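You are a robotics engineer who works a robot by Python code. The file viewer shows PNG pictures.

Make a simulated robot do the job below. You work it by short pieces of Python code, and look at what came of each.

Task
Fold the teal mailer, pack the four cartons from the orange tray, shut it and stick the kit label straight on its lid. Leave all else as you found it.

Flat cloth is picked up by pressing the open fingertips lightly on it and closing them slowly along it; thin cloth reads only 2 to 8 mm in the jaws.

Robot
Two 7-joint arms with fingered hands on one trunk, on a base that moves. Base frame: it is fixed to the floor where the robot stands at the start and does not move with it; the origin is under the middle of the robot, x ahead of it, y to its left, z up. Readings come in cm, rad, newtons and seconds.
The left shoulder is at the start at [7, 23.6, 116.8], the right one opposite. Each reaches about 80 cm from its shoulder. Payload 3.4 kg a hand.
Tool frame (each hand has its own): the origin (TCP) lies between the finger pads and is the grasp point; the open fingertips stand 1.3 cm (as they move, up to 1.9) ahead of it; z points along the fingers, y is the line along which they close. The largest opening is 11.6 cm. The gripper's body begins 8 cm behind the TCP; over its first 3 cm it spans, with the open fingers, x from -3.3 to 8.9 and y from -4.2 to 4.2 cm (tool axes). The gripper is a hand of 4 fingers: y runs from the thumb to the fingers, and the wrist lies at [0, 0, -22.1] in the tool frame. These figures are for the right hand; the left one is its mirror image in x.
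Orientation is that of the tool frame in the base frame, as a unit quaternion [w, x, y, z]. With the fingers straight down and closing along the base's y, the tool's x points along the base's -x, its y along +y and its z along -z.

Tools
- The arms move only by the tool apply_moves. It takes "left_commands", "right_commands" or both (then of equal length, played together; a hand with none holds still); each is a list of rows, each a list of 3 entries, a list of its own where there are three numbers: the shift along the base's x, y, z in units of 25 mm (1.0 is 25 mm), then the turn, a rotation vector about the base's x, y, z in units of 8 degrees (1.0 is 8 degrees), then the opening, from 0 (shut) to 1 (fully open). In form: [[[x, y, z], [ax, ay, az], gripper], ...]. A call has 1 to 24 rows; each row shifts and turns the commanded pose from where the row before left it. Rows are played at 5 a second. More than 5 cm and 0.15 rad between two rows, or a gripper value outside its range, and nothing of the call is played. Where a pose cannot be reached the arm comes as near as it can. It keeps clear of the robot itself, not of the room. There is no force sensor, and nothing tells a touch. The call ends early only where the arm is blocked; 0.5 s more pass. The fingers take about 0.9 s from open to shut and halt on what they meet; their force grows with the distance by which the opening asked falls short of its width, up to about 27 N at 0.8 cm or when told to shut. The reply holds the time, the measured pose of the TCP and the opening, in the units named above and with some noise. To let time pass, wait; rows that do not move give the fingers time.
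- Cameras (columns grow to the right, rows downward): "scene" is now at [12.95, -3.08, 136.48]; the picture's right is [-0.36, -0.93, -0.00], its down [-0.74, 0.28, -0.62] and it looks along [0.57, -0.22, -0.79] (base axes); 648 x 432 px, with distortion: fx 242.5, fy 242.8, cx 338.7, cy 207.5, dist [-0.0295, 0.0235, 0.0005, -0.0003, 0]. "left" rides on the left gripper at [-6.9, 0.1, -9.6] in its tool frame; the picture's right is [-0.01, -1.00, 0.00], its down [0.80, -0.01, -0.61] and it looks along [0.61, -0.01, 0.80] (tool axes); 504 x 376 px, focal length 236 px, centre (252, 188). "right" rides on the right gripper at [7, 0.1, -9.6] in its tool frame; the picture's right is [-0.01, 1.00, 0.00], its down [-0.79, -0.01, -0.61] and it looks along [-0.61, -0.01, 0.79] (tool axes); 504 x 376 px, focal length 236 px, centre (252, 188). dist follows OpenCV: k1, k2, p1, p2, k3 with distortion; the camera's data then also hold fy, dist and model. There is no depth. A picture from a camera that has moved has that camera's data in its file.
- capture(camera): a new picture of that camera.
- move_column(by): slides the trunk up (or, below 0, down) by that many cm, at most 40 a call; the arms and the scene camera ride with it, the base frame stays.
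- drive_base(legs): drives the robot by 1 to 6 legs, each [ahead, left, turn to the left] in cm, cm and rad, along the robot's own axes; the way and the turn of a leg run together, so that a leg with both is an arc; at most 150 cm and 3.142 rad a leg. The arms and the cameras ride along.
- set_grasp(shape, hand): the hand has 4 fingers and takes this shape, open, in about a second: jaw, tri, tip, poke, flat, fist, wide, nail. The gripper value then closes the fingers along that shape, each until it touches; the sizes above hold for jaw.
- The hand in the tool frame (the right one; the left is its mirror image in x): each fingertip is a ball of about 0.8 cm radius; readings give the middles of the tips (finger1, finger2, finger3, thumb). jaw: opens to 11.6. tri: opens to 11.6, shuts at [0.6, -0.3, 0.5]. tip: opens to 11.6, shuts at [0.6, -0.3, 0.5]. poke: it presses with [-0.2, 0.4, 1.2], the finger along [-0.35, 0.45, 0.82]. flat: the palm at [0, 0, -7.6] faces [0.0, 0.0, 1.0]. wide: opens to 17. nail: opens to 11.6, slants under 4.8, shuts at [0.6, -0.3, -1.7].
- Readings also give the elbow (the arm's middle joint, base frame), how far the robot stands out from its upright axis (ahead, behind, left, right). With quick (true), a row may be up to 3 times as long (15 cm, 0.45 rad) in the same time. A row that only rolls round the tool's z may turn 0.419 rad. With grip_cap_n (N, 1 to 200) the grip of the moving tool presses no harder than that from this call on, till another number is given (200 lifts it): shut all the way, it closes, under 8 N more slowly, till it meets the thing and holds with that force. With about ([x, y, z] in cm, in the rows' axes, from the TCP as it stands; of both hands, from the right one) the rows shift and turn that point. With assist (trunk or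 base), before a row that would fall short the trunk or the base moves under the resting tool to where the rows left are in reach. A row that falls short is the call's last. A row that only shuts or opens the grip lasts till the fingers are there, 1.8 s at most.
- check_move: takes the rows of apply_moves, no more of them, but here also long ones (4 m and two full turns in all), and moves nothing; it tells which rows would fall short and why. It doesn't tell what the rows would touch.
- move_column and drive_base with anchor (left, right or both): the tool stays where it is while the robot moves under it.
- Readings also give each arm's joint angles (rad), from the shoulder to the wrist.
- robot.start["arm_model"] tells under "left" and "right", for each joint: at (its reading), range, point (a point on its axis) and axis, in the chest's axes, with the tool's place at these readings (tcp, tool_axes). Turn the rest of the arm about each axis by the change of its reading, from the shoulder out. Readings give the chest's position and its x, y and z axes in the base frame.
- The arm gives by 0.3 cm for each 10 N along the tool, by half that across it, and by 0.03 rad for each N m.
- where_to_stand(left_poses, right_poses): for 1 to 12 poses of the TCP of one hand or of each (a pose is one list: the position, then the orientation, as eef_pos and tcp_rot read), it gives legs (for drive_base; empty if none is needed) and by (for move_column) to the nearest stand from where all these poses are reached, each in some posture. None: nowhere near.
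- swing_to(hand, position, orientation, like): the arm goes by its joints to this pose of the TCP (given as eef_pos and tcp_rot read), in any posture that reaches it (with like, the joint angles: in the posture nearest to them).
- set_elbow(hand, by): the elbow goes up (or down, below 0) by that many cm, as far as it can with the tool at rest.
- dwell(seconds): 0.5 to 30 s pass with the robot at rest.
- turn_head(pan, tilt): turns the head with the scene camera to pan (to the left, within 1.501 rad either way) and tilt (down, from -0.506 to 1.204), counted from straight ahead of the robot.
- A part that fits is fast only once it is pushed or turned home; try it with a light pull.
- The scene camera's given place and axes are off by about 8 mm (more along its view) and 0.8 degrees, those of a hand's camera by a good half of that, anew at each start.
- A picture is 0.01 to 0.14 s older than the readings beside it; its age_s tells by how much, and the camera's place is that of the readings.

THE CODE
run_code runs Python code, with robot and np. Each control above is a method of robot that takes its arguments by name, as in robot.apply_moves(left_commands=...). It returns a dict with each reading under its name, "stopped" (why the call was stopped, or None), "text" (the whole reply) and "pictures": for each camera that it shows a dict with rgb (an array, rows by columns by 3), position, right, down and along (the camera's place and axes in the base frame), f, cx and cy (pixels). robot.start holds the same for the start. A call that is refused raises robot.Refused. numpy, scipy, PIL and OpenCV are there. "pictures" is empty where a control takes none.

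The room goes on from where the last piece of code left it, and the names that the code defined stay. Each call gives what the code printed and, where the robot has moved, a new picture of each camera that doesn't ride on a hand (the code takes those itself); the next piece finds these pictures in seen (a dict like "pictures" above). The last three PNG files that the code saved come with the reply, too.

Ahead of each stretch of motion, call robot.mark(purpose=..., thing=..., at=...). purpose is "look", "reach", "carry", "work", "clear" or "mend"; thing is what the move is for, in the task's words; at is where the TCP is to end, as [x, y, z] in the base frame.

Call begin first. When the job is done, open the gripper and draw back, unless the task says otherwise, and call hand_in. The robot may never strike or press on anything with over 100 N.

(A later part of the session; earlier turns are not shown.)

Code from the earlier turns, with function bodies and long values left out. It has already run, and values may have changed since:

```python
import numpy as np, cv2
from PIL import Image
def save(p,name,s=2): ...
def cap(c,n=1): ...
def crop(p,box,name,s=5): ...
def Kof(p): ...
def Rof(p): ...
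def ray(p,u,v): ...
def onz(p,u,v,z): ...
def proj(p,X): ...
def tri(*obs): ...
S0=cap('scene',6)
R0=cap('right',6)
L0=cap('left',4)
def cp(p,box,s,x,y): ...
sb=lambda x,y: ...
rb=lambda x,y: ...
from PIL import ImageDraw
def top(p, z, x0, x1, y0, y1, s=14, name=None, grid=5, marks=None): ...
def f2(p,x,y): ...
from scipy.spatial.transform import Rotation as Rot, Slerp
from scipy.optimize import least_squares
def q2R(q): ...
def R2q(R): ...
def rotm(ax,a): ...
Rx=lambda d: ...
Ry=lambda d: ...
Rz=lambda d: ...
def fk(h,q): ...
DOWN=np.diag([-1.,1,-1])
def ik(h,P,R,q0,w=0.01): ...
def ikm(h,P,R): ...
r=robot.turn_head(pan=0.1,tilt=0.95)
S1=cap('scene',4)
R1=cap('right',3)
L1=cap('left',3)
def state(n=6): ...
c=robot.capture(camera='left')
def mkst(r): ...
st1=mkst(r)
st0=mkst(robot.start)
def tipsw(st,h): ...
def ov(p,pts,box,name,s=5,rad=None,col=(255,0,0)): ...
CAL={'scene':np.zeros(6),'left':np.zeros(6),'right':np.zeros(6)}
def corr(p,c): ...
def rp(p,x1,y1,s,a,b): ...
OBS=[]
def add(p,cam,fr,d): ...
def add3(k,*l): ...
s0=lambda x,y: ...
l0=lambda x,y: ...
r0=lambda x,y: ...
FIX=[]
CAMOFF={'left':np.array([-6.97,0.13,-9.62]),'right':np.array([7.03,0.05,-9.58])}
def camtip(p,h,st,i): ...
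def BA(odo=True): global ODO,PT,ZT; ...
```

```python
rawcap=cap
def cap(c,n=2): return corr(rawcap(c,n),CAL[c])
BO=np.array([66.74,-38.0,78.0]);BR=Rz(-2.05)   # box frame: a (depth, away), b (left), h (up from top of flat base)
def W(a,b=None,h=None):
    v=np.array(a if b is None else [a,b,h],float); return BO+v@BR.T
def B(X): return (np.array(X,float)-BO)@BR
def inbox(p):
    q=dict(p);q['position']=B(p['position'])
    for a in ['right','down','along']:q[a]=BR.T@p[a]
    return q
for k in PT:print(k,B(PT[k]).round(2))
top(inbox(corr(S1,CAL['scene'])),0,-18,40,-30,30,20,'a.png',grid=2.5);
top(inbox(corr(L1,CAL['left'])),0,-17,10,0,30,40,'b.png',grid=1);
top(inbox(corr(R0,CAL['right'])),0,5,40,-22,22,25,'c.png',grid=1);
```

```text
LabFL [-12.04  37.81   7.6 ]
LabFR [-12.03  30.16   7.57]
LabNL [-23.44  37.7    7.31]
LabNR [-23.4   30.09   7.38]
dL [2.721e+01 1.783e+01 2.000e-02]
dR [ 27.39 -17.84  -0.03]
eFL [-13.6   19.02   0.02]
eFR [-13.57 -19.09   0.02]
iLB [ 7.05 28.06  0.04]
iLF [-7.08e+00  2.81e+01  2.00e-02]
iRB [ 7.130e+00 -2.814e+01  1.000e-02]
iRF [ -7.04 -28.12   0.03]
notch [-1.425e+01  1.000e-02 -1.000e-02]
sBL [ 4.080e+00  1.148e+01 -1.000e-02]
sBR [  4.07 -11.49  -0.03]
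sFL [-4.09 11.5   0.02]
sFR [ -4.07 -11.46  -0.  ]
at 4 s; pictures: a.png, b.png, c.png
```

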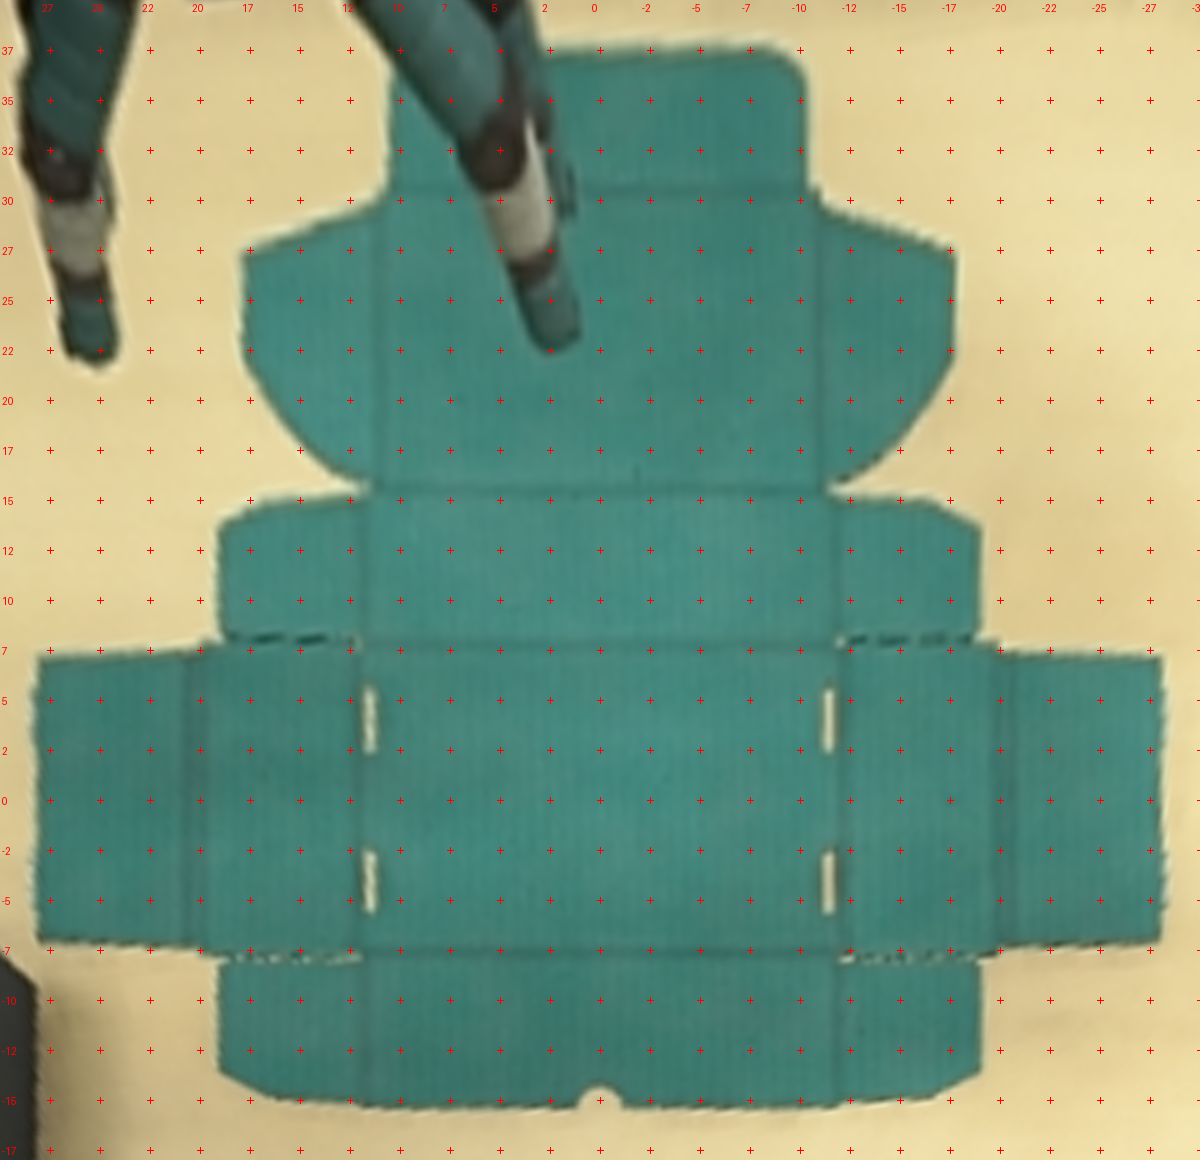

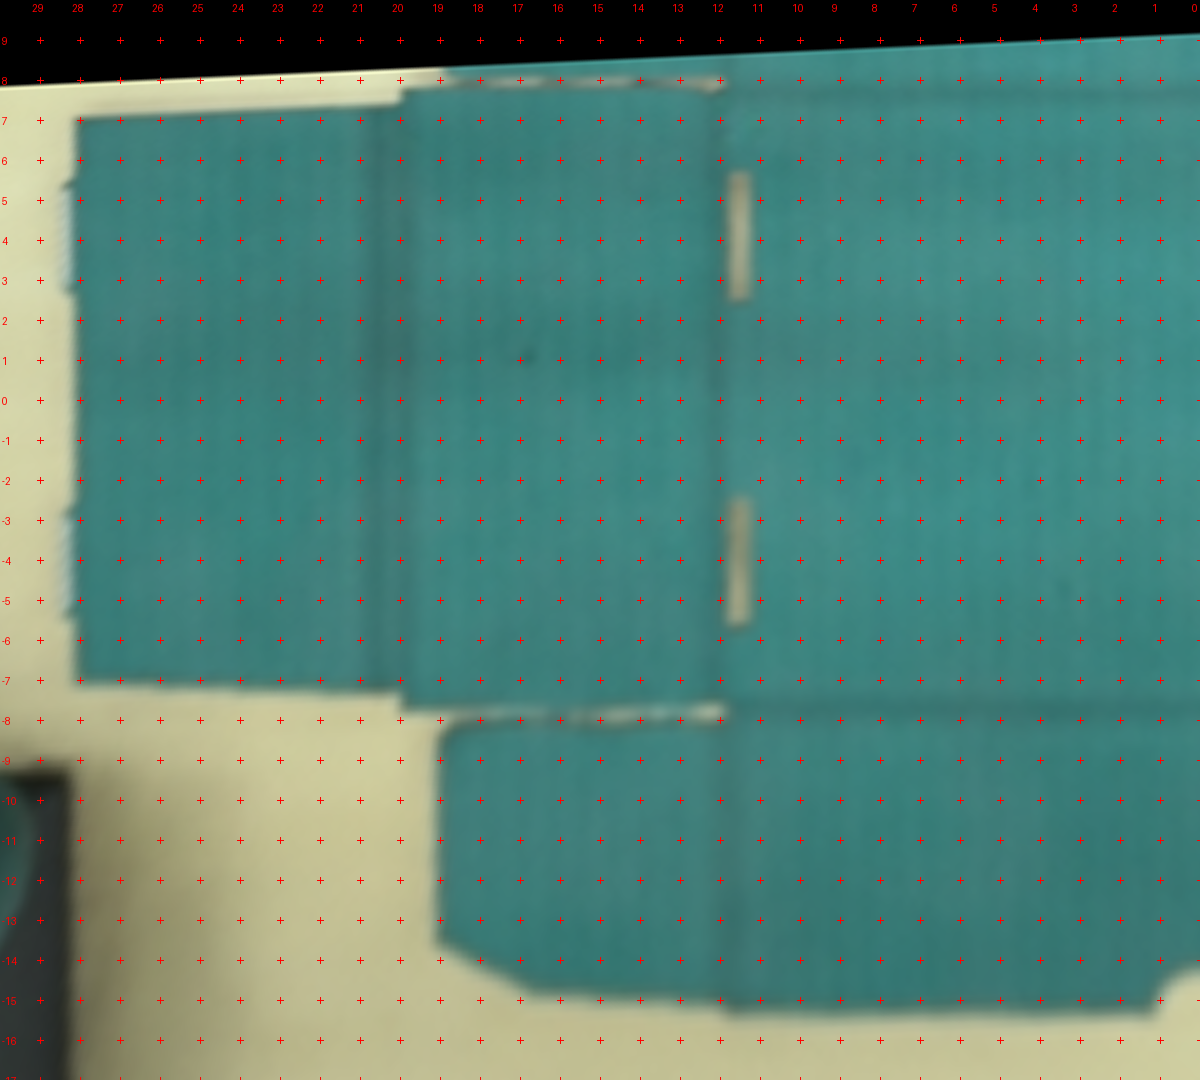

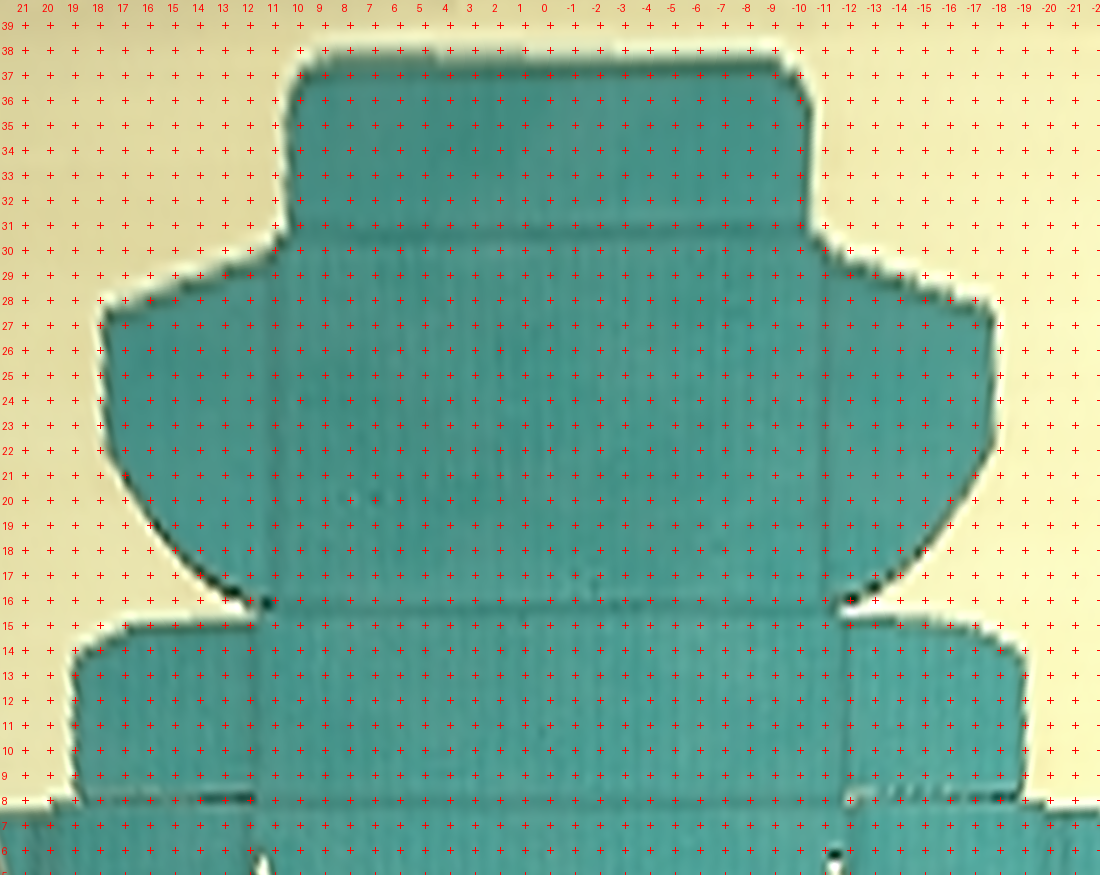

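```python
CAMOFF={'left':np.array([-6.93,0.1,-9.62]),'right':np.array([7.03,0.08,-9.58])}
CAMROT={h:st1[h][1].T@Rof(p).T for h,p in [('left',L1),('right',R1)]}
def pose(h):
    p=robot.capture(camera=h)['pictures'][h]; R=Rof(p).T@CAMROT[h].T
    return np.array(p['position'])-R@CAMOFF[h],R
CMD={h:[*pose(h),1.0] for h in ['left','right']}
ST=st1;LOG=[]
def ease(n,prof=True):
    t=np.arange(1,n+1)/n
    return t*t*(3-2*t)*0.5+0.5*t if prof and n>2 else t
def seg(A,Bp,n=None,v=4.0,w=0.125,prof=True):
    # A,Bp = (P,R,g); list of poses after A up to Bp
    d=np.linalg.norm(Bp[0]-A[0]);rv=Rot.from_matrix(Bp[1]@A[1].T).as_rotvec()
    k=1.25 if prof else 1
    m=max(1,int(np.ceil(max(d*k/v,np.linalg.norm(rv)*k/w))))
    n=m if n is None else n
    return [(A[0]+(Bp[0]-A[0])*t,Rot.from_rotvec(rv*t).as_matrix()@A[1],A[2]+(Bp[2]-A[2])*t) for t in ease(n,prof)]
def path(h,wps,**k):
    out=[];A=tuple(CMD[h])
    for w_ in wps:
        n=w_[3] if len(w_)>3 else None
        Bp=(np.array(w_[0],float) if w_[0] is not None else A[0],w_[1] if w_[1] is not None else A[1],w_[2] if w_[2] is not None else A[2])
        out+=seg(A,Bp,n,**k);A=Bp
    return out
def rows(A,ps):
    out=[]
    for P,R,g in ps:
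        out.append([((P-A[0])/2.5).tolist(),(Rot.from_matrix(R@A[1].T).as_rotvec()/np.radians(8)).tolist(),float(np.clip(g,0,1))]);A=(P,R,g)
    return out
def chk(left=None,right=None):
    kw={}
    n=max(len(x) for x in (left,right) if x)
    for h,ps in (('left',left),('right',right)):
        if ps:
            ps=list(ps)+[ps[-1]]*(n-len(ps))
            if n>24: ps=[ps[int(round(i))] for i in np.linspace(0,n-1,24)]
            kw[h+'_commands']=rows(CMD[h],ps)
    t=robot.check_move(**kw)['text'];print('check:',t);return t
def report(hs=('left','right')):
    for h in hs:
        P,R=pose(h);d=P-CMD[h][0];a=np.degrees(Rot.from_matrix(R@CMD[h][1].T).as_rotvec())
        print(h,'box',B(P).round(2),'err',d.round(2),a.round(1),'w',ST[h+'_w'],'q',ST[h+'_q'].round(2),'elb',np.round(ST['r'][h+'_elbow']))
        print('   tips(box)',B(P+ST[h+'_tips']@R.T).round(2).tolist())
def upd(r):
    global ST
    ST=mkst(r)
    for h in ['left','right']: LOG.append((h,ST[h],pose(h)))
def go(left=None,right=None,rep=True,**k):
    n=max(len(x) for x in (left,right) if x);D={h:list(ps)+[ps[-1]]*(n-len(ps)) for h,ps in (('left',left),('right',right)) if ps}
    nc=int(np.ceil(n/24));cuts=np.linspace(0,n,nc+1).round().astype(int)
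    for i,j in zip(cuts[:-1],cuts[1:]):
        r=robot.apply_moves(**{h+'_commands':rows(CMD[h],ps[i:j]) for h,ps in D.items()},**k);upd(r)
        for h,ps in D.items(): CMD[h]=list(ps[j-1])
        extra=[l for l in r['text'].split('\n') if l.split(':')[0] not in robot.start]
        if extra:print('NOTE',extra)
        if r['stopped']:
            print('STOPPED',r['stopped'])
            for h in D: CMD[h][:2]=pose(h)
            break
    if rep: print('t',r['t'],'chest',ST['chest']);report(list(D))
    return r
def shape(h,s):
    r=robot.set_grasp(shape=s,hand=h);upd(r);CMD[h][2]=1.0;print(s,ST[h+'_w'],ST[h+'_tips'].tolist());return r
def mark(purpose,thing,at): robot.mark(purpose=purpose,thing=thing,at=[float(x) for x in np.round(at,1)])
# orientations in the box frame
RL_hold=BR@Rx(-38)@Rz(90)@DOWN     # left camera (-x) toward +y
print(RL_hold.round(2))
RR_front=BR@Ry(-25)@Rz(90)@DOWN
print(RR_front.round(2))
pl=path('left',[(W(2.5,9.5,7),RL_hold,0.2)]);pr=path('right',[(W(-15,-5,7),RR_front,0.38)])
print(len(pl),len(pr));chk(pl,pr)
def sim(h,ps):
    q=ST[h+'_q'];out=[]
    for P,R,g in ps:
        q,e,a,pts=ik(h,P-ST['chest'],R,q);out.append((q,e,a,pts+ST['chest']))
    return out
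for h,ps in [('left',pl),('right',pr)]:
    q,e,a,pts=sim(h,ps)[-1];print(h,q.round(2),e,a,pts[3],pts[5])
```

```text
[[-0.03 -1.   -0.02]
 [-0.79  0.04 -0.62]
 [ 0.62 -0.   -0.79]]
[[-0.04 -0.91  0.42]
 [-1.    0.03 -0.02]
 [-0.   -0.42 -0.91]]
17 16
check: right hand would fall short: row 8, 9, 10, 11, 16 (row 8: joint 4 at its end (1 is at the shoulder); short by 1.8 cm and 0.07 rad; another posture of the arm reaches the last pose; with assist the robot looks for a place from which the rows are in reach)
left fingertips at the last pose, as now bent (base frame): [[62.8, -27.1, 83.4], [62.7, -30.1, 85.7], [75.9, -30.5, 85.8], [76.0, -27.5, 83.4]]
right fingertips at the last pose, as now bent (base frame): [[45.6, -44.0, 81.9], [45.8, -40.2, 81.9], [57.7, -40.6, 87.5], [57.6, -44.4, 87.5]]
left [ 1.04  0.74 -1.26  1.49 -1.38  1.1   0.51] 1.9699787371772622e-05 0.00048008497067139003 [ 45.47884719   2.63547043 106.35284752] [ 70.06213004 -14.97028997 102.45706961]
right [-1.15  2.57  0.77  2.47 -2.3   0.82  2.12] 2.0710923787135562 18.004755409731185 [ 48.84580918 -74.25663075 124.76260003] [ 45.38710519 -50.04021632 106.57698883]
at 4 s; pictures: scene
```

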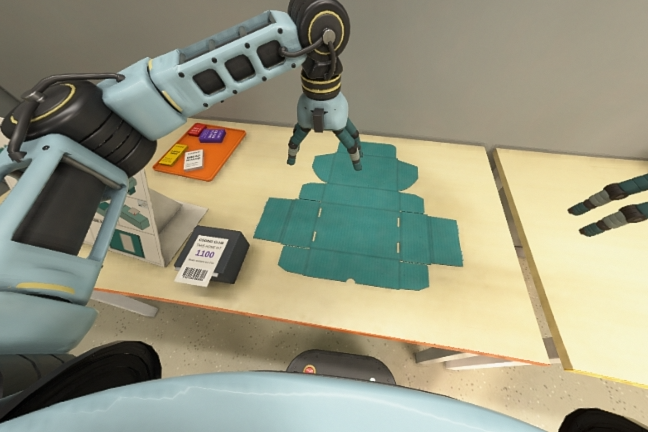

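```python
def fam(h,P,R,ch=None,seeds=None):
    ch=ST['chest'] if ch is None else ch
    for s in seeds or [[0.3,0.6,-0.9,2,-1.8,1.5,1],[0.9,0.7,-1.5,2,-1.8,1.5,1],[1.4,0.7,-2,2,-1.8,1.5,1],[0.8,1.0,-1.2,2,-1.8,1.5,1]]:
        q,e,a,pts=ik(h,P-ch,R,s);print('   ',q.round(2),round(e,1),round(a,1),'elb',(pts[3]+ch).round(0),'wr',(pts[5]+ch).round(0))
for nm,P,R in [('pre',W(-15,-5,7),RR_front),('scoop',W(-14,-5,0.5),RR_front),('top',W(-4,-5,5),BR@Rz(90)@DOWN),('top25',W(-4,-5,5),RR_front)]:
    print(nm);fam('right',P,R)
```

```text
pre
    [ 0.58  0.48 -1.3   2.36 -2.86  1.93  1.45] 0.0 0.0 elb [ 41. -71.  96.] wr [ 42. -42. 105.]
    [ 0.94  0.52 -1.57  2.36 -2.62  1.82  1.74] 0.0 0.0 elb [ 46. -72. 102.] wr [ 42. -42. 105.]
    [ 1.28  0.48 -1.82  2.36 -2.43  1.66  1.96] 0.0 0.0 elb [ 50. -71. 109.] wr [ 42. -42. 105.]
    [ 0.83  0.52 -1.49  2.36 -2.69  1.86  1.65] 0.0 0.0 elb [ 45. -72. 100.] wr [ 42. -42. 105.]
scoop
    [ 0.68  0.54 -1.51  2.2  -2.86  1.69  1.58] 0.0 0.0 elb [ 42. -73.  98.] wr [ 43. -42.  99.]
    [ 0.83  0.54 -1.64  2.2  -2.78  1.65  1.69] 0.0 0.0 elb [ 44. -73. 100.] wr [ 43. -42.  99.]
    [ 1.15  0.48 -1.91  2.2  -2.61  1.54  1.92] 0.0 0.0 elb [ 49. -71. 106.] wr [ 43. -42.  99.]
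    [ 0.71  0.54 -1.54  2.2  -2.84  1.68  1.6 ] 0.0 0.0 elb [ 42. -73.  98.] wr [ 43. -42.  99.]
top
    [ 0.83  0.36 -1.08  1.7  -2.24  1.8   1.12] 0.0 0.0 elb [ 47. -68. 100.] wr [ 63. -43. 105.]
    [ 1.13  0.45 -1.42  1.7  -1.97  1.57  1.26] 0.0 0.0 elb [ 50. -70. 106.] wr [ 63. -43. 105.]
    [ 1.42  0.45 -1.75  1.7  -1.74  1.34  1.32] 0.0 0.0 elb [ 52. -70. 112.] wr [ 63. -43. 105.]
    [ 1.04  0.43 -1.31  1.7  -2.04  1.64  1.22] 0.0 0.0 elb [ 49. -70. 104.] wr [ 63. -43. 105.]
top25
    [ 0.68  0.46 -1.16  2.02 -2.74  1.7   1.25] 0.0 0.0 elb [ 43. -71.  98.] wr [ 53. -43. 103.]
    [ 1.02  0.53 -1.5   2.02 -2.52  1.55  1.5 ] 0.0 0.0 elb [ 48. -72. 104.] wr [ 53. -43. 103.]
    [ 1.34  0.51 -1.81  2.02 -2.35  1.39  1.7 ] 0.0 0.0 elb [ 51. -72. 111.] wr [ 53. -43. 103.]
    [ 0.92  0.52 -1.39  2.02 -2.58  1.6   1.43] 0.0 0.0 elb [ 46. -72. 102.] wr [ 53. -43. 103.]
at 4 s; pictures: none, as the robot has not moved
```

```python
S0c=corr(S0,CAL['scene']);S1c=corr(S1,CAL['scene']);R0c=corr(R0,CAL['right'])
n=np.cross(ray(S1c,164.7,265.7),ray(S1c,144.7,169.7));d=ray(S0c,214.2,137)
t=(S1c['position']-S0c['position'])@n/(d@n);CARDTOP=S0c['position']+t*d;print('card top right',CARDTOP,'bottom',onz(S1c,164.7,265.7,77.8))
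q0=ST['right_q'];q1=ik('right',W(-15,-5,9)-ST['chest'],RR_front,[1.28,0.48,-1.82,2.36,-2.43,1.66,1.96])[0]
for t in np.linspace(0,1,9):
    p,R,pts,_=fk('right',q0+(q1-q0)*t);print((p+ST['chest']).round(0),(pts[3]+ST['chest']).round(0),(pts[5]+ST['chest']).round(0))
for q,e,a,pts in sim('left',pl)[::3]:print(pts[3].round(0),pts[5].round(0))
```

```text
card top right [ 65.0127287    7.47193848 104.31810697] bottom [50.16851146 10.4374175  77.8       ]
[ 55. -78. 107.] [ 27. -88. 124.] [ 55. -78. 129.]
[ 55. -76. 101.] [ 28. -88. 119.] [ 56. -77. 123.]
[ 56. -73.  96.] [ 30. -88. 115.] [ 57. -74. 118.]
[ 56. -68.  92.] [ 33. -87. 111.] [ 58. -69. 115.]
[ 56. -62.  90.] [ 37. -85. 109.] [ 57. -62. 112.]
[ 56. -56.  88.] [ 41. -82. 107.] [ 55. -56. 111.]
[ 55. -50.  88.] [ 45. -79. 107.] [ 52. -50. 110.]
[ 54. -46.  87.] [ 48. -75. 108.] [ 47. -45. 109.]
[ 52. -42.  87.] [ 51. -71. 110.] [ 42. -42. 107.]
[ 52.  -5. 118.] [ 68. -30. 125.]
[ 52.  -4. 116.] [ 70. -27. 122.]
[ 51.  -2. 113.] [ 72. -24. 118.]
[ 49.  -0. 111.] [ 72. -20. 112.]
[ 47.   1. 108.] [ 71. -17. 107.]
[ 46.   2. 107.] [ 70. -15. 103.]
at 4 s; pictures: none, as the robot has not moved
```

```python
mark('reach','teal mailer base',W(2.5,9.5,4))
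pl=path('left',[(W(2.5,9.5,4),RL_hold,0.2)])
go(left=pl)
def swing(h,P,R,like):
    r=robot.swing_to(hand=h,position=[float(x) for x in P],orientation=R2q(R),like=[float(x) for x in like]);upd(r)
    CMD[h][0]=np.array(P,float);CMD[h][1]=R;print(r['stopped']);report([h])
mark('reach','teal mailer front wall',W(-15,-5,9))
shape('right','nail')
swing('right',W(-15,-5,9),RR_front,q1)
L2=cap('left');R2=cap('right');S2=cap('scene')
save(S2,'a.png');save(L2,'b.png');save(R2,'c.png')
```

```text
NOTE ["left joints allow a turn about the tool's z of: [3.316, -2.618]"]
t 8.7 chest [ 19.33 -37.52 116.76]
left box [2.49 9.63 4.07] err [-0.    0.13  0.07] [-0.2  0.1  0.2] w 2.3 q [ 0.98  0.73 -1.26  1.46 -1.4   1.06  0.46] elb [ 45.   2. 105.]
   tips(box) [[0.62, 10.79, 2.55], [0.58, 7.8, 4.97], [4.48, 7.84, 4.94], [4.53, 10.85, 2.57]]
nail 11.6 [[1.84, 6.64, 0.51], [-1.94, 6.56, 0.56], [-1.91, -6.67, 0.47], [1.9, -6.47, 0.55]]
None
right box [-15.04  -4.85   8.96] err [-0.03  0.15 -0.04] [-0.1  0.1 -0.3] w 11.6 q [ 1.32  0.48 -1.79  2.39 -2.36  1.7   1.98] elb [ 51. -71. 110.]
   tips(box) [[-20.85, -6.67, 5.7], [-20.74, -2.89, 5.68], [-8.78, -2.97, 11.34], [-8.95, -6.78, 11.19]]
at 13 s; pictures: scene, a.png, b.png, c.png
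```

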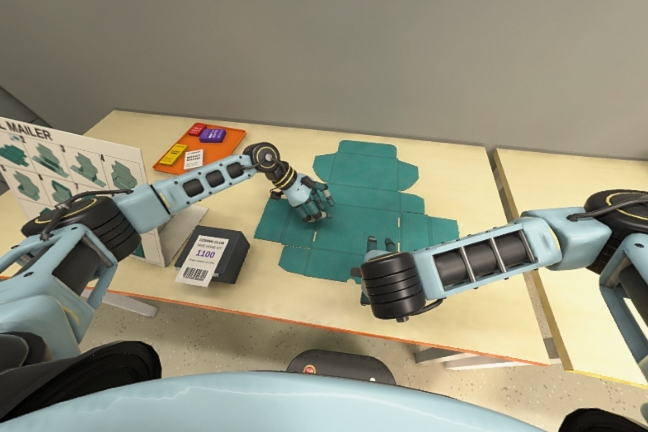

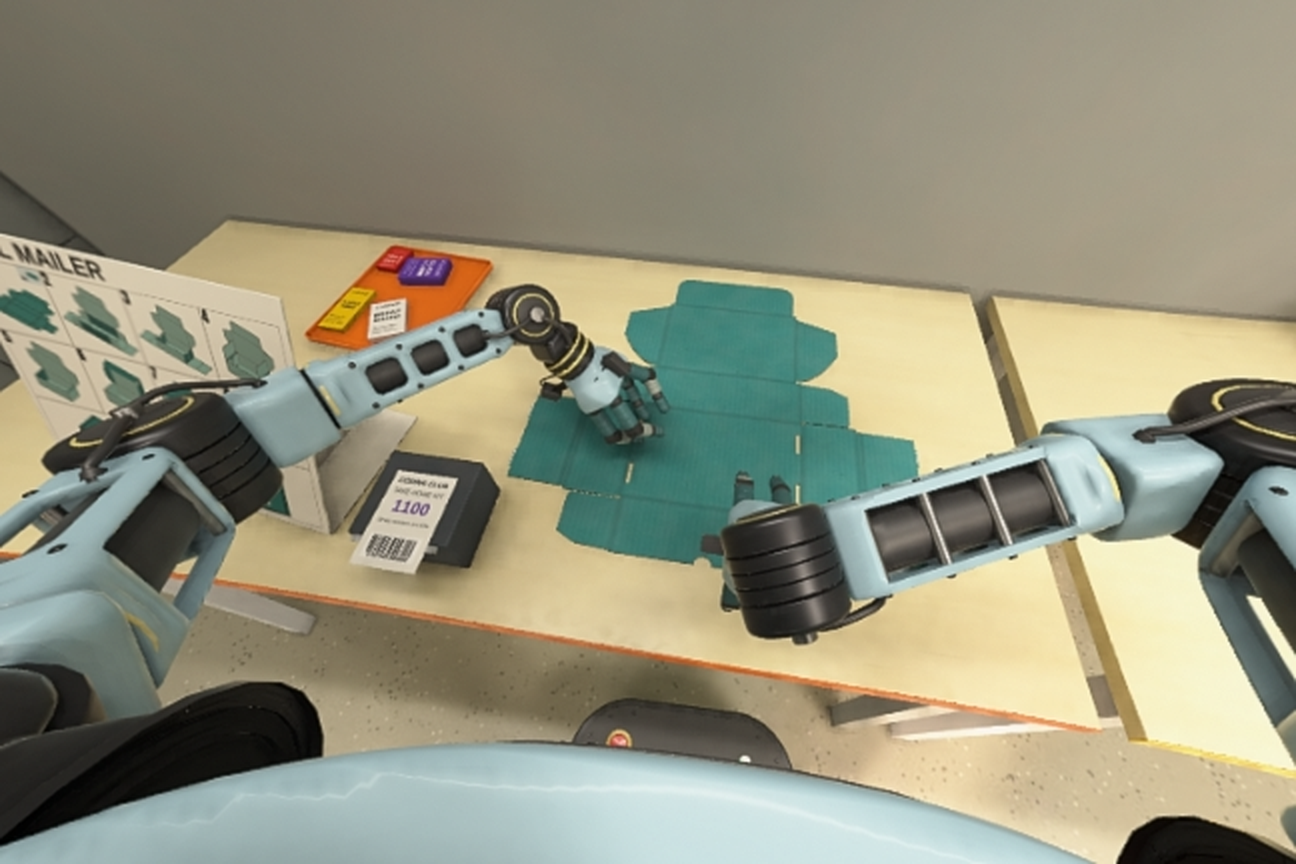

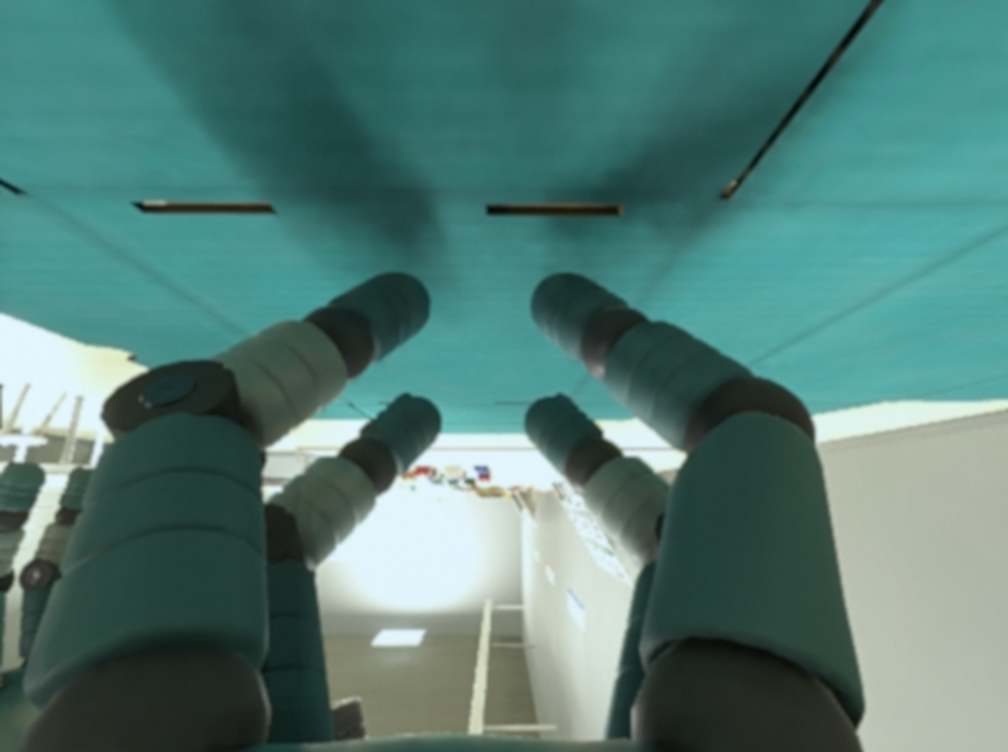

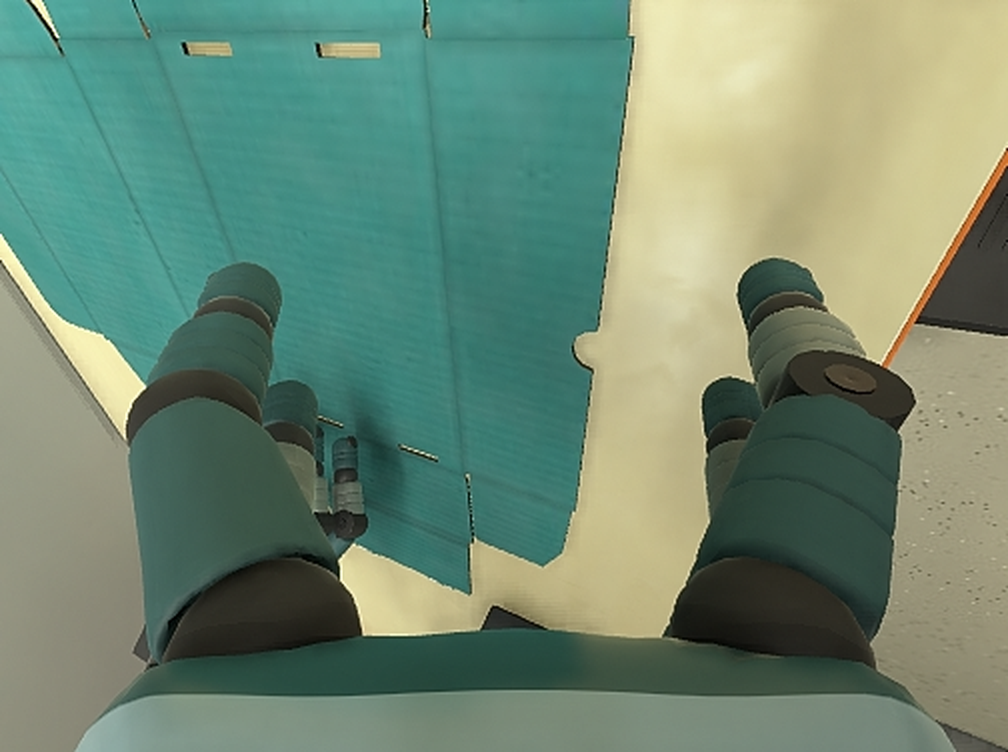

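```python
L2r=rawcap('left',3);R2r=rawcap('right',3)
def add2(p,cam,d,s=1.0):
    for k,(a,b) in d.items(): OBS.append((p,cam,k,np.array(f2(p,a,b)[1:]),s))
add2(L2r,'left',dict(sFL=(205,207),sBL=(554,210)),1.5)
add2(R2r,'right',dict(sBR=(207,48),sFR=(349,50),notch=(573,349),sFL=(418,452),eFL=(542,567),iLF=(470,595)),1.0)
BA()
```

```text
scene [-0.1  -0.12 -1.16] [0.06 0.27 0.4 ]
left [ 0.53 -0.56 -0.04] [ 0.22 -0.23 -0.45]
right [-0.14  0.06 -0.85] [ 0.04 -0.04 -0.19]
z 78.15193713891202 0.08887815094251604 odo [ 0.01718138  0.12022226 -0.00033273] rms 0.4953158106165182
LabFL [56.22  0.31 85.71]
LabFR [55.94 -7.36 85.66]
LabNL [44.81  0.62 85.42]
LabNR [44.54 -7.   85.49]
dL [ 94.66 -21.23  78.17]
dR [ 93.44 -56.89  78.11]
eFL [ 53.9  -18.44  78.17]
eFR [ 52.45 -56.57  78.14]
iLB [ 74.9  -10.27  78.18]
iLF [60.79 -9.64 78.16]
iRB [ 72.78 -66.42  78.15]
iRF [ 58.61 -65.87  78.19]
notch [ 52.47 -37.41  78.15]
sBL [ 71.32 -26.69  78.17]
sBR [ 70.38 -49.63  78.1 ]
sFL [ 63.15 -26.36  78.17]
sFR [ 62.24 -49.29  78.12]
at 13 s; pictures: none, as the robot has not moved
```

```python
BO=np.array([66.77,-37.99,78.15]);BR=Rz(-2.3)
mark('work','hold teal mailer base',CMD['left'][0]+[0,0,-1.9])
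pl=path('left',[(CMD['left'][0]+[0,0,-1.9],None,None,6)])
pr=path('right',[(W(-14,-5,4),None,0.37,6)])
go(left=pl,right=pr)
print(ST['right_tips'],ST['left_tips'])
L3=cap('left');R3=cap('right');S3=cap('scene')
save(L3,'b.png');save(R3,'c.png')
```

```text
NOTE ["left joints allow a turn about the tool's z of: [3.316, -2.618]", "right joints allow a turn about the tool's z of: [1.396, -4.538]"]
t 15.1 chest [ 19.12 -37.57 116.83]
left box [2.43 9.59 2.78] err [0.01 0.09 0.83] [-0.2  0.1  0.2] w 2.27 q [ 0.96  0.7  -1.26  1.42 -1.4   1.05  0.43] elb [ 45.   2. 105.]
   tips(box) [[0.56, 10.74, 1.25], [0.53, 7.75, 3.67], [4.43, 7.81, 3.64], [4.41, 10.7, 1.35]]
right box [-14.05  -4.73   3.95] err [-0.04  0.27 -0.05] [-0.   0.1 -0.4] w 4.29 q [ 1.25  0.47 -1.88  2.27 -2.49  1.59  1.96] elb [ 50. -71. 108.]
   tips(box) [[-17.12, -6.64, 4.13], [-17.1, -2.9, 4.22], [-12.25, -2.81, 6.42], [-12.24, -6.58, 6.49]]
[[ 1.91  2.7  -1.45]
 [-1.83  2.65 -1.53]
 [-1.93 -2.67 -1.49]
 [ 1.84 -2.72 -1.54]] [[-1.86  1.86  0.48]
 [ 1.99  1.92  0.43]
 [ 1.95 -1.98  0.43]
 [-1.74 -1.99  0.44]]
at 15 s; pictures: scene, b.png, c.png
```

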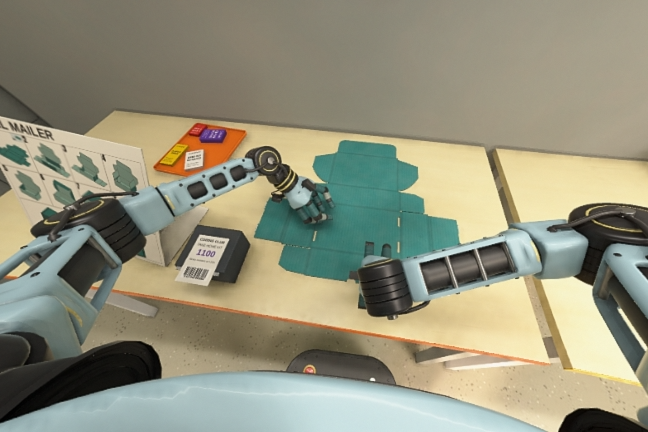

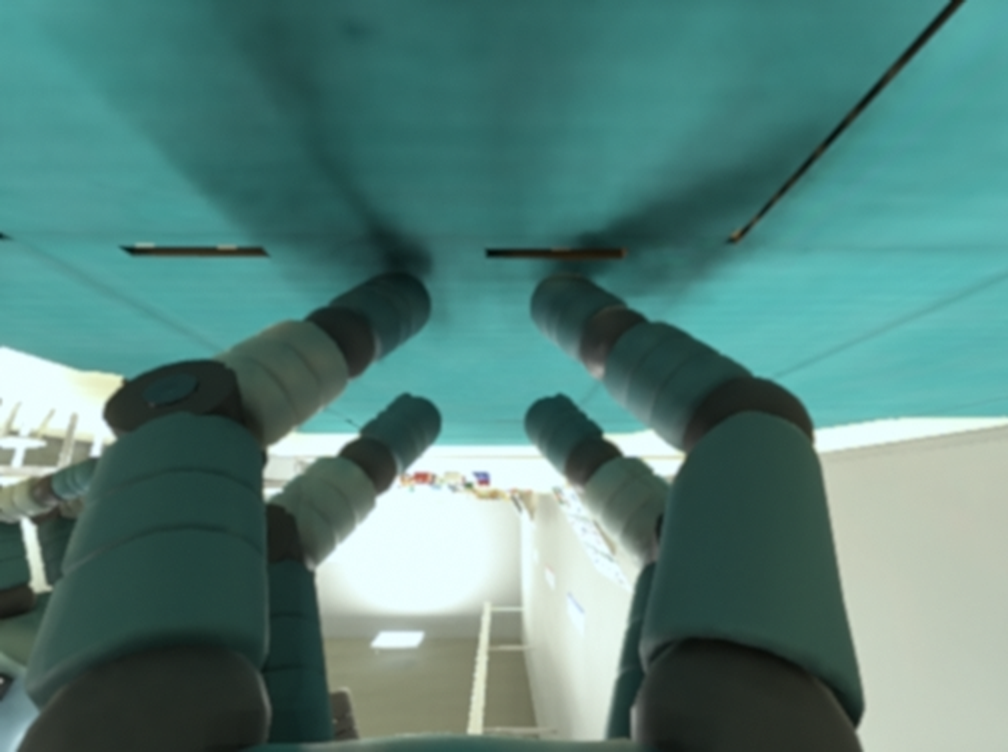

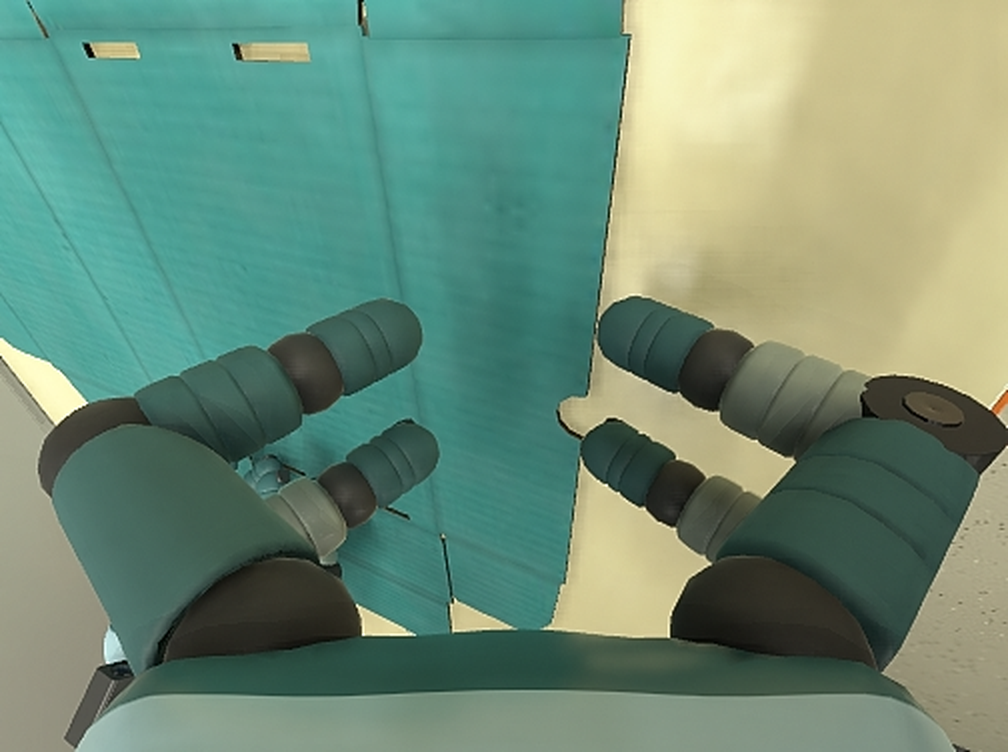

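```python
print(ST['r']['chest axes'])
print('L3 slots',B(onz(L3,97.7,125.2,78.15)),B(onz(L3,277.7,126.2,78.15)))
pl=path('left',[(CMD['left'][0]+[0,0,0.45],None,None,5)])
mark('reach','teal mailer front wall',W(-14,-5,0.65))
pr=path('right',[(W(-14,-5,0.65),None,0.37,6)])
go(left=pl,right=pr)
print(ST['r']['chest axes'])
R3=cap('right');crop(R3,(230,110,430,290),'c.png',5)
```

```text
[[1.0, 0.001, 0.0001], [-0.001, 1.0, -0.0001], [-0.0001, 0.0001, 1.0]]
L3 slots [-4.1763686  11.20147671  0.        ] [ 4.14567305 11.20442408  0.        ]
NOTE ["left joints allow a turn about the tool's z of: [3.316, -2.618]", "right joints allow a turn about the tool's z of: [1.396, -4.014]"]
t 17.4 chest [ 19.35 -37.45 116.82]
left box [2.43 9.57 2.78] err [-0.    0.07  0.38] [-0.3 -0.2  0.1] w 2.39 q [ 0.96  0.71 -1.26  1.43 -1.4   1.04  0.43] elb [ 45.   2. 105.]
   tips(box) [[0.44, 10.8, 1.26], [0.51, 7.73, 3.67], [4.41, 7.78, 3.66], [4.48, 10.84, 1.33]]
right box [-13.97  -4.9    0.73] err [0.03 0.1  0.08] [-0.  -0.  -0.2] w 4.29 q [ 1.2   0.46 -1.94  2.21 -2.58  1.54  1.96] elb [ 50. -71. 106.]
   tips(box) [[-17.03, -6.81, 0.9], [-17.02, -3.07, 1.0], [-12.18, -2.97, 3.21], [-12.15, -6.74, 3.28]]
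[[1.0, 0.0009, -0.0017], [-0.0009, 1.0, -0.0002], [0.0017, 0.0002, 1.0]]
at 17 s; pictures: scene, c.png
```

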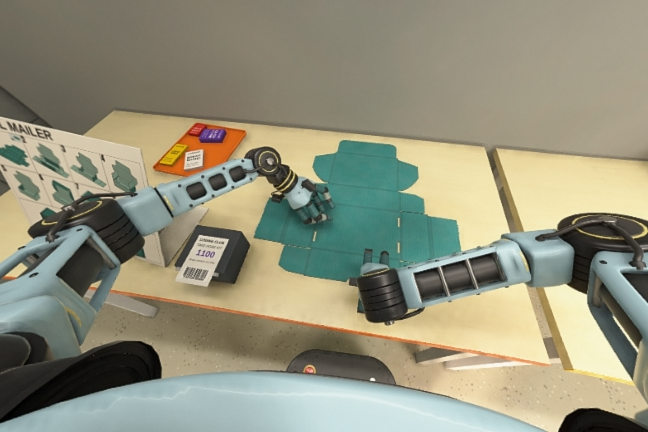

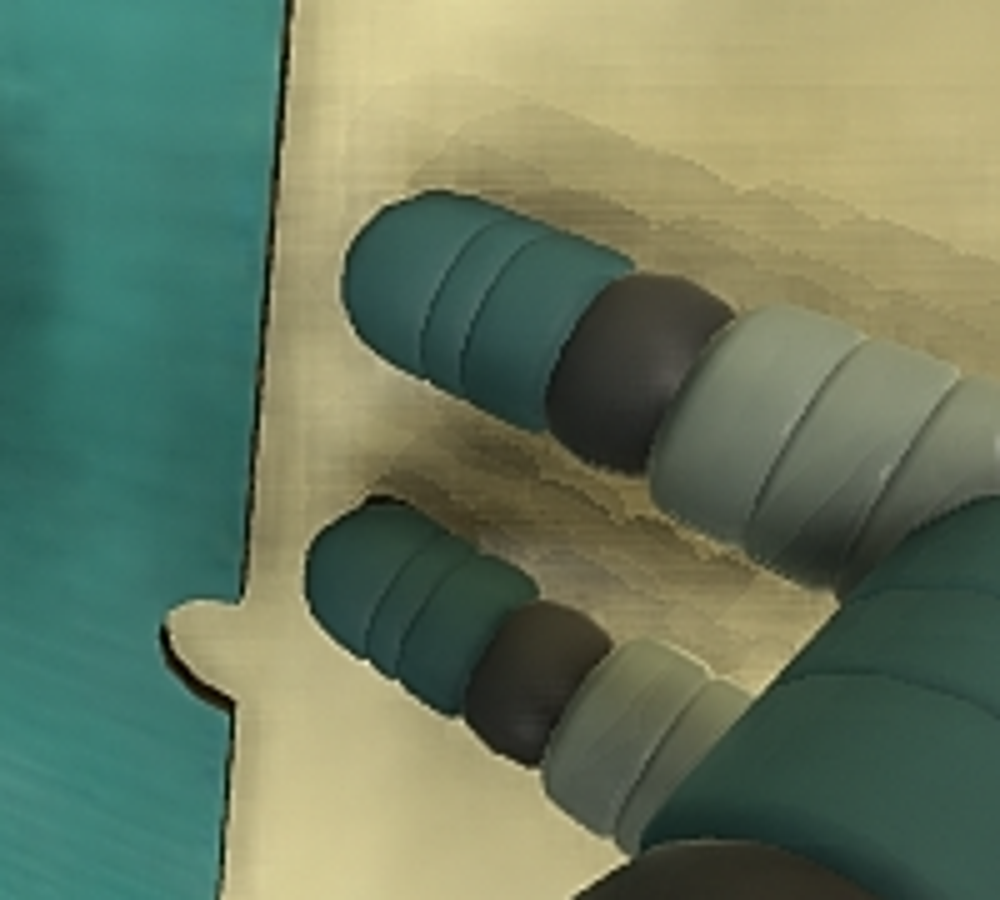

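```python
mark('work','teal mailer front wall',W(-12.7,-5,0.42))
go(right=path('right',[(W(-13.8,-5,0.42),None,None,2)]))
R4=cap('right');crop(R4,(230,110,430,290),'b.png',5)
go(right=path('right',[(W(-12.6,-5,0.42),None,None,4)]))
R4=cap('right');crop(R4,(230,110,430,290),'c.png',5)
L4=cap('left');crop(L4,(0,150,150,300),'a.png',6)
```

```text
NOTE ["right joints allow a turn about the tool's z of: [1.396, -5.76]"]
t 18.2 chest [ 19.35 -37.45 116.82]
right box [-13.76  -4.81   0.42] err [0.05 0.19 0.  ] [-0.1  0.  -0.2] w 4.29 q [ 1.19  0.46 -1.94  2.2  -2.58  1.53  1.96] elb [ 50. -71. 106.]
   tips(box) [[-16.81, -6.72, 0.6], [-16.8, -2.98, 0.68], [-11.97, -2.87, 2.9], [-11.94, -6.64, 2.97]]
NOTE ["right joints allow a turn about the tool's z of: [1.396, -5.585]"]
t 19.3 chest [ 19.31 -37.59 116.96]
right box [-12.72  -4.73   0.39] err [-0.11  0.28 -0.03] [-0.1  0.2 -0.2] w 4.29 q [ 1.22  0.46 -1.94  2.17 -2.56  1.49  1.94] elb [ 50. -71. 107.]
   tips(box) [[-15.78, -6.64, 0.57], [-15.77, -2.9, 0.66], [-10.93, -2.79, 2.85], [-10.9, -6.56, 2.93]]
at 19 s; pictures: scene, b.png, c.png, a.png
```

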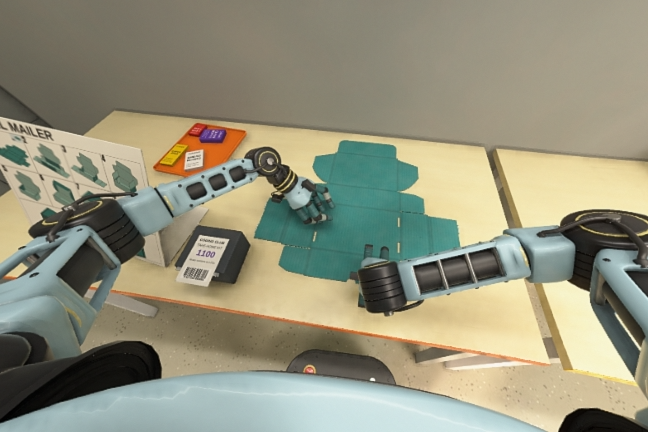

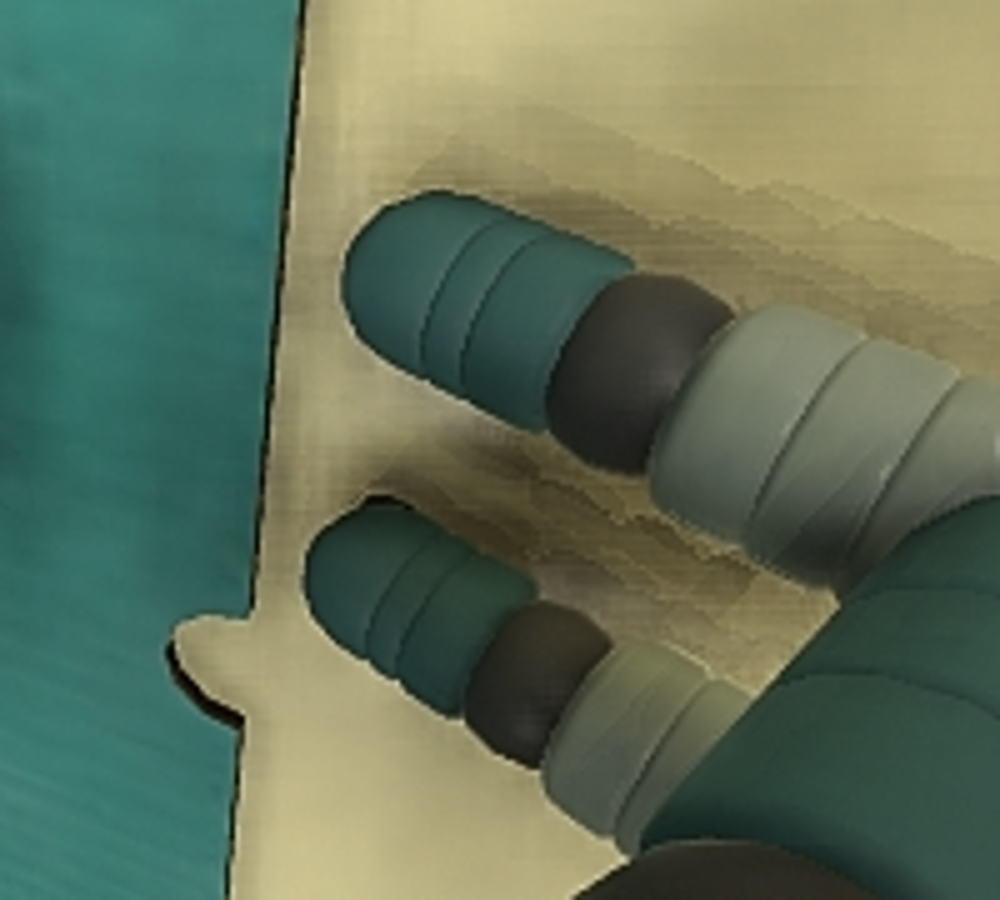

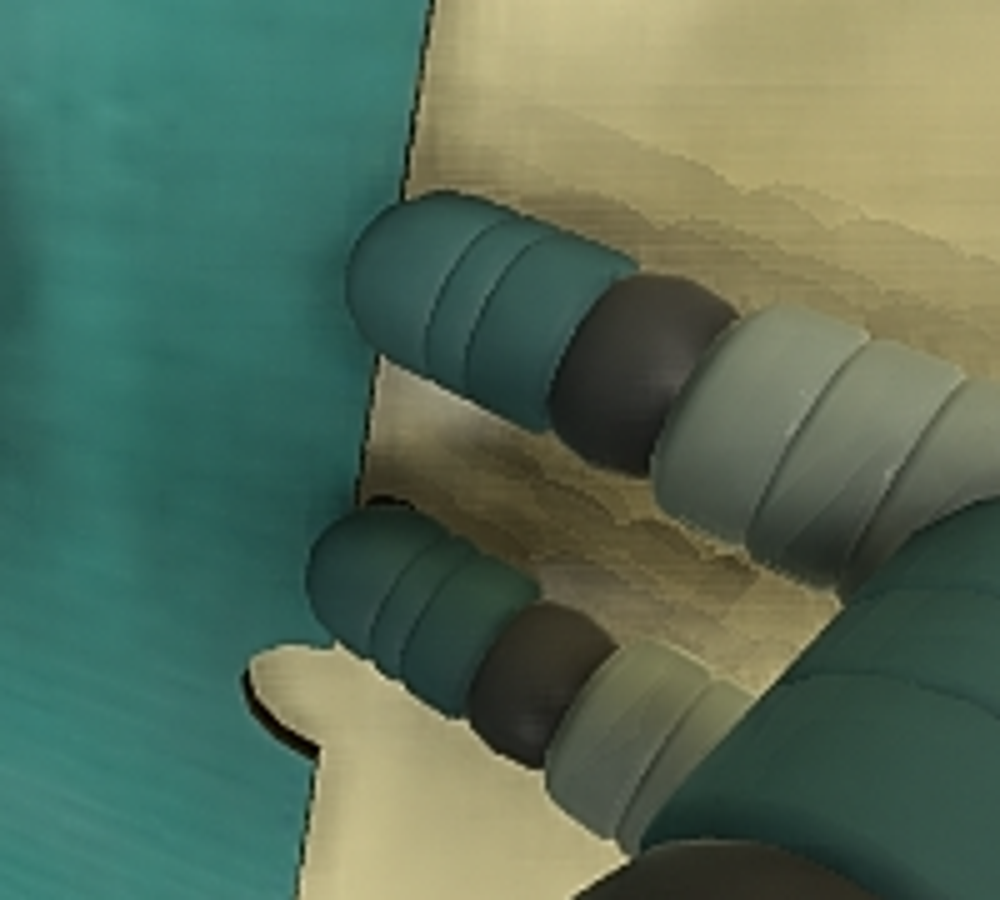

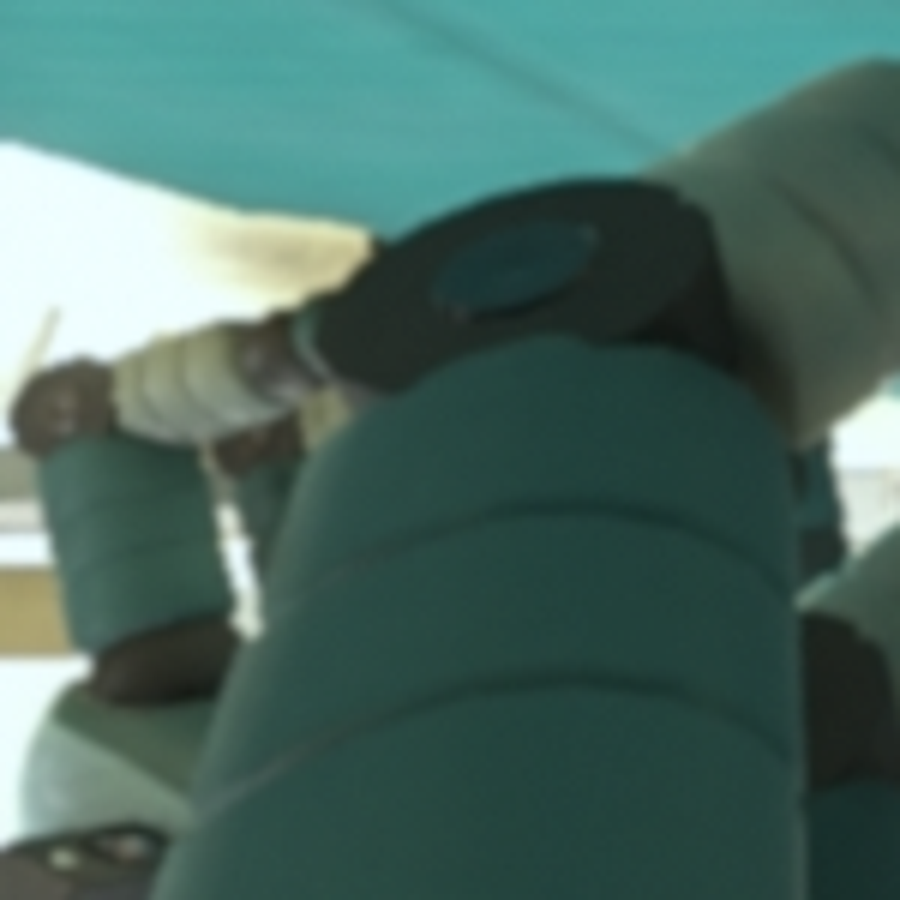

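```python
def upd(r):
    global ST
    ST=mkst(r)
    for h in ['left','right']: LOG.append((h,ST[h],pose(h)))
def go(left=None,right=None,rep=True,**k):
    n=max(len(x) for x in (left,right) if x);D={h:list(ps)+[ps[-1]]*(n-len(ps)) for h,ps in (('left',left),('right',right)) if ps}
    nc=int(np.ceil(n/24));cuts=np.linspace(0,n,nc+1).round().astype(int)
    for i,j in zip(cuts[:-1],cuts[1:]):
        r=robot.apply_moves(**{h+'_commands':rows(CMD[h],ps[i:j]) for h,ps in D.items()},**k);upd(r)
        for h,ps in D.items(): CMD[h]=list(ps[j-1])
        extra=[l for l in r['text'].split('\n') if l.split(':')[0] not in robot.start and 'joints allow' not in l]
        if extra:print('NOTE',extra)
        if r['stopped']:
            print('STOPPED',r['stopped'])
            for h in D: CMD[h][:2]=pose(h)
            break
    if rep: print('t',r['t'],'chest',ST['chest']);report()
    return r
go(right=path('right',[(W(-13.2,-5,0.42),None,None,2),(W(-13.2,-5,0.05),None,None,2)]))
print(ST['right_tips'],ST['right'][0]-pose('right')[0])
R4=cap('right');crop(R4,(270,130,390,270),'c.png',8)
```

```text
t 20.7 chest [ 19.32 -37.61 116.97]
left box [2.43 9.6  2.77] err [0.01 0.1  0.37] [-0.2 -0.1  0.2] w 2.29 q [ 0.96  0.71 -1.26  1.43 -1.4   1.04  0.43] elb [ 45.   2. 105.]
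   tips(box) [[0.4, 10.84, 1.26], [0.52, 7.76, 3.66], [4.42, 7.82, 3.65], [4.35, 10.69, 1.22]]
right box [-13.4   -4.88   0.35] err [-0.19  0.13  0.3 ] [ 0.   0.1 -0.2] w 4.17 q [ 1.21  0.46 -1.95  2.18 -2.57  1.5   1.95] elb [ 50. -71. 107.]
   tips(box) [[-16.47, -6.84, 0.63], [-16.42, -2.98, 0.69], [-11.6, -2.95, 2.82], [-11.57, -6.72, 2.89]]
[[ 1.96  2.67 -1.55]
 [-1.9   2.6  -1.58]
 [-1.93 -2.67 -1.49]
 [ 1.84 -2.72 -1.54]] [ 0.14311347 -0.17321732 -0.05593242]
at 21 s; pictures: scene, c.png
```

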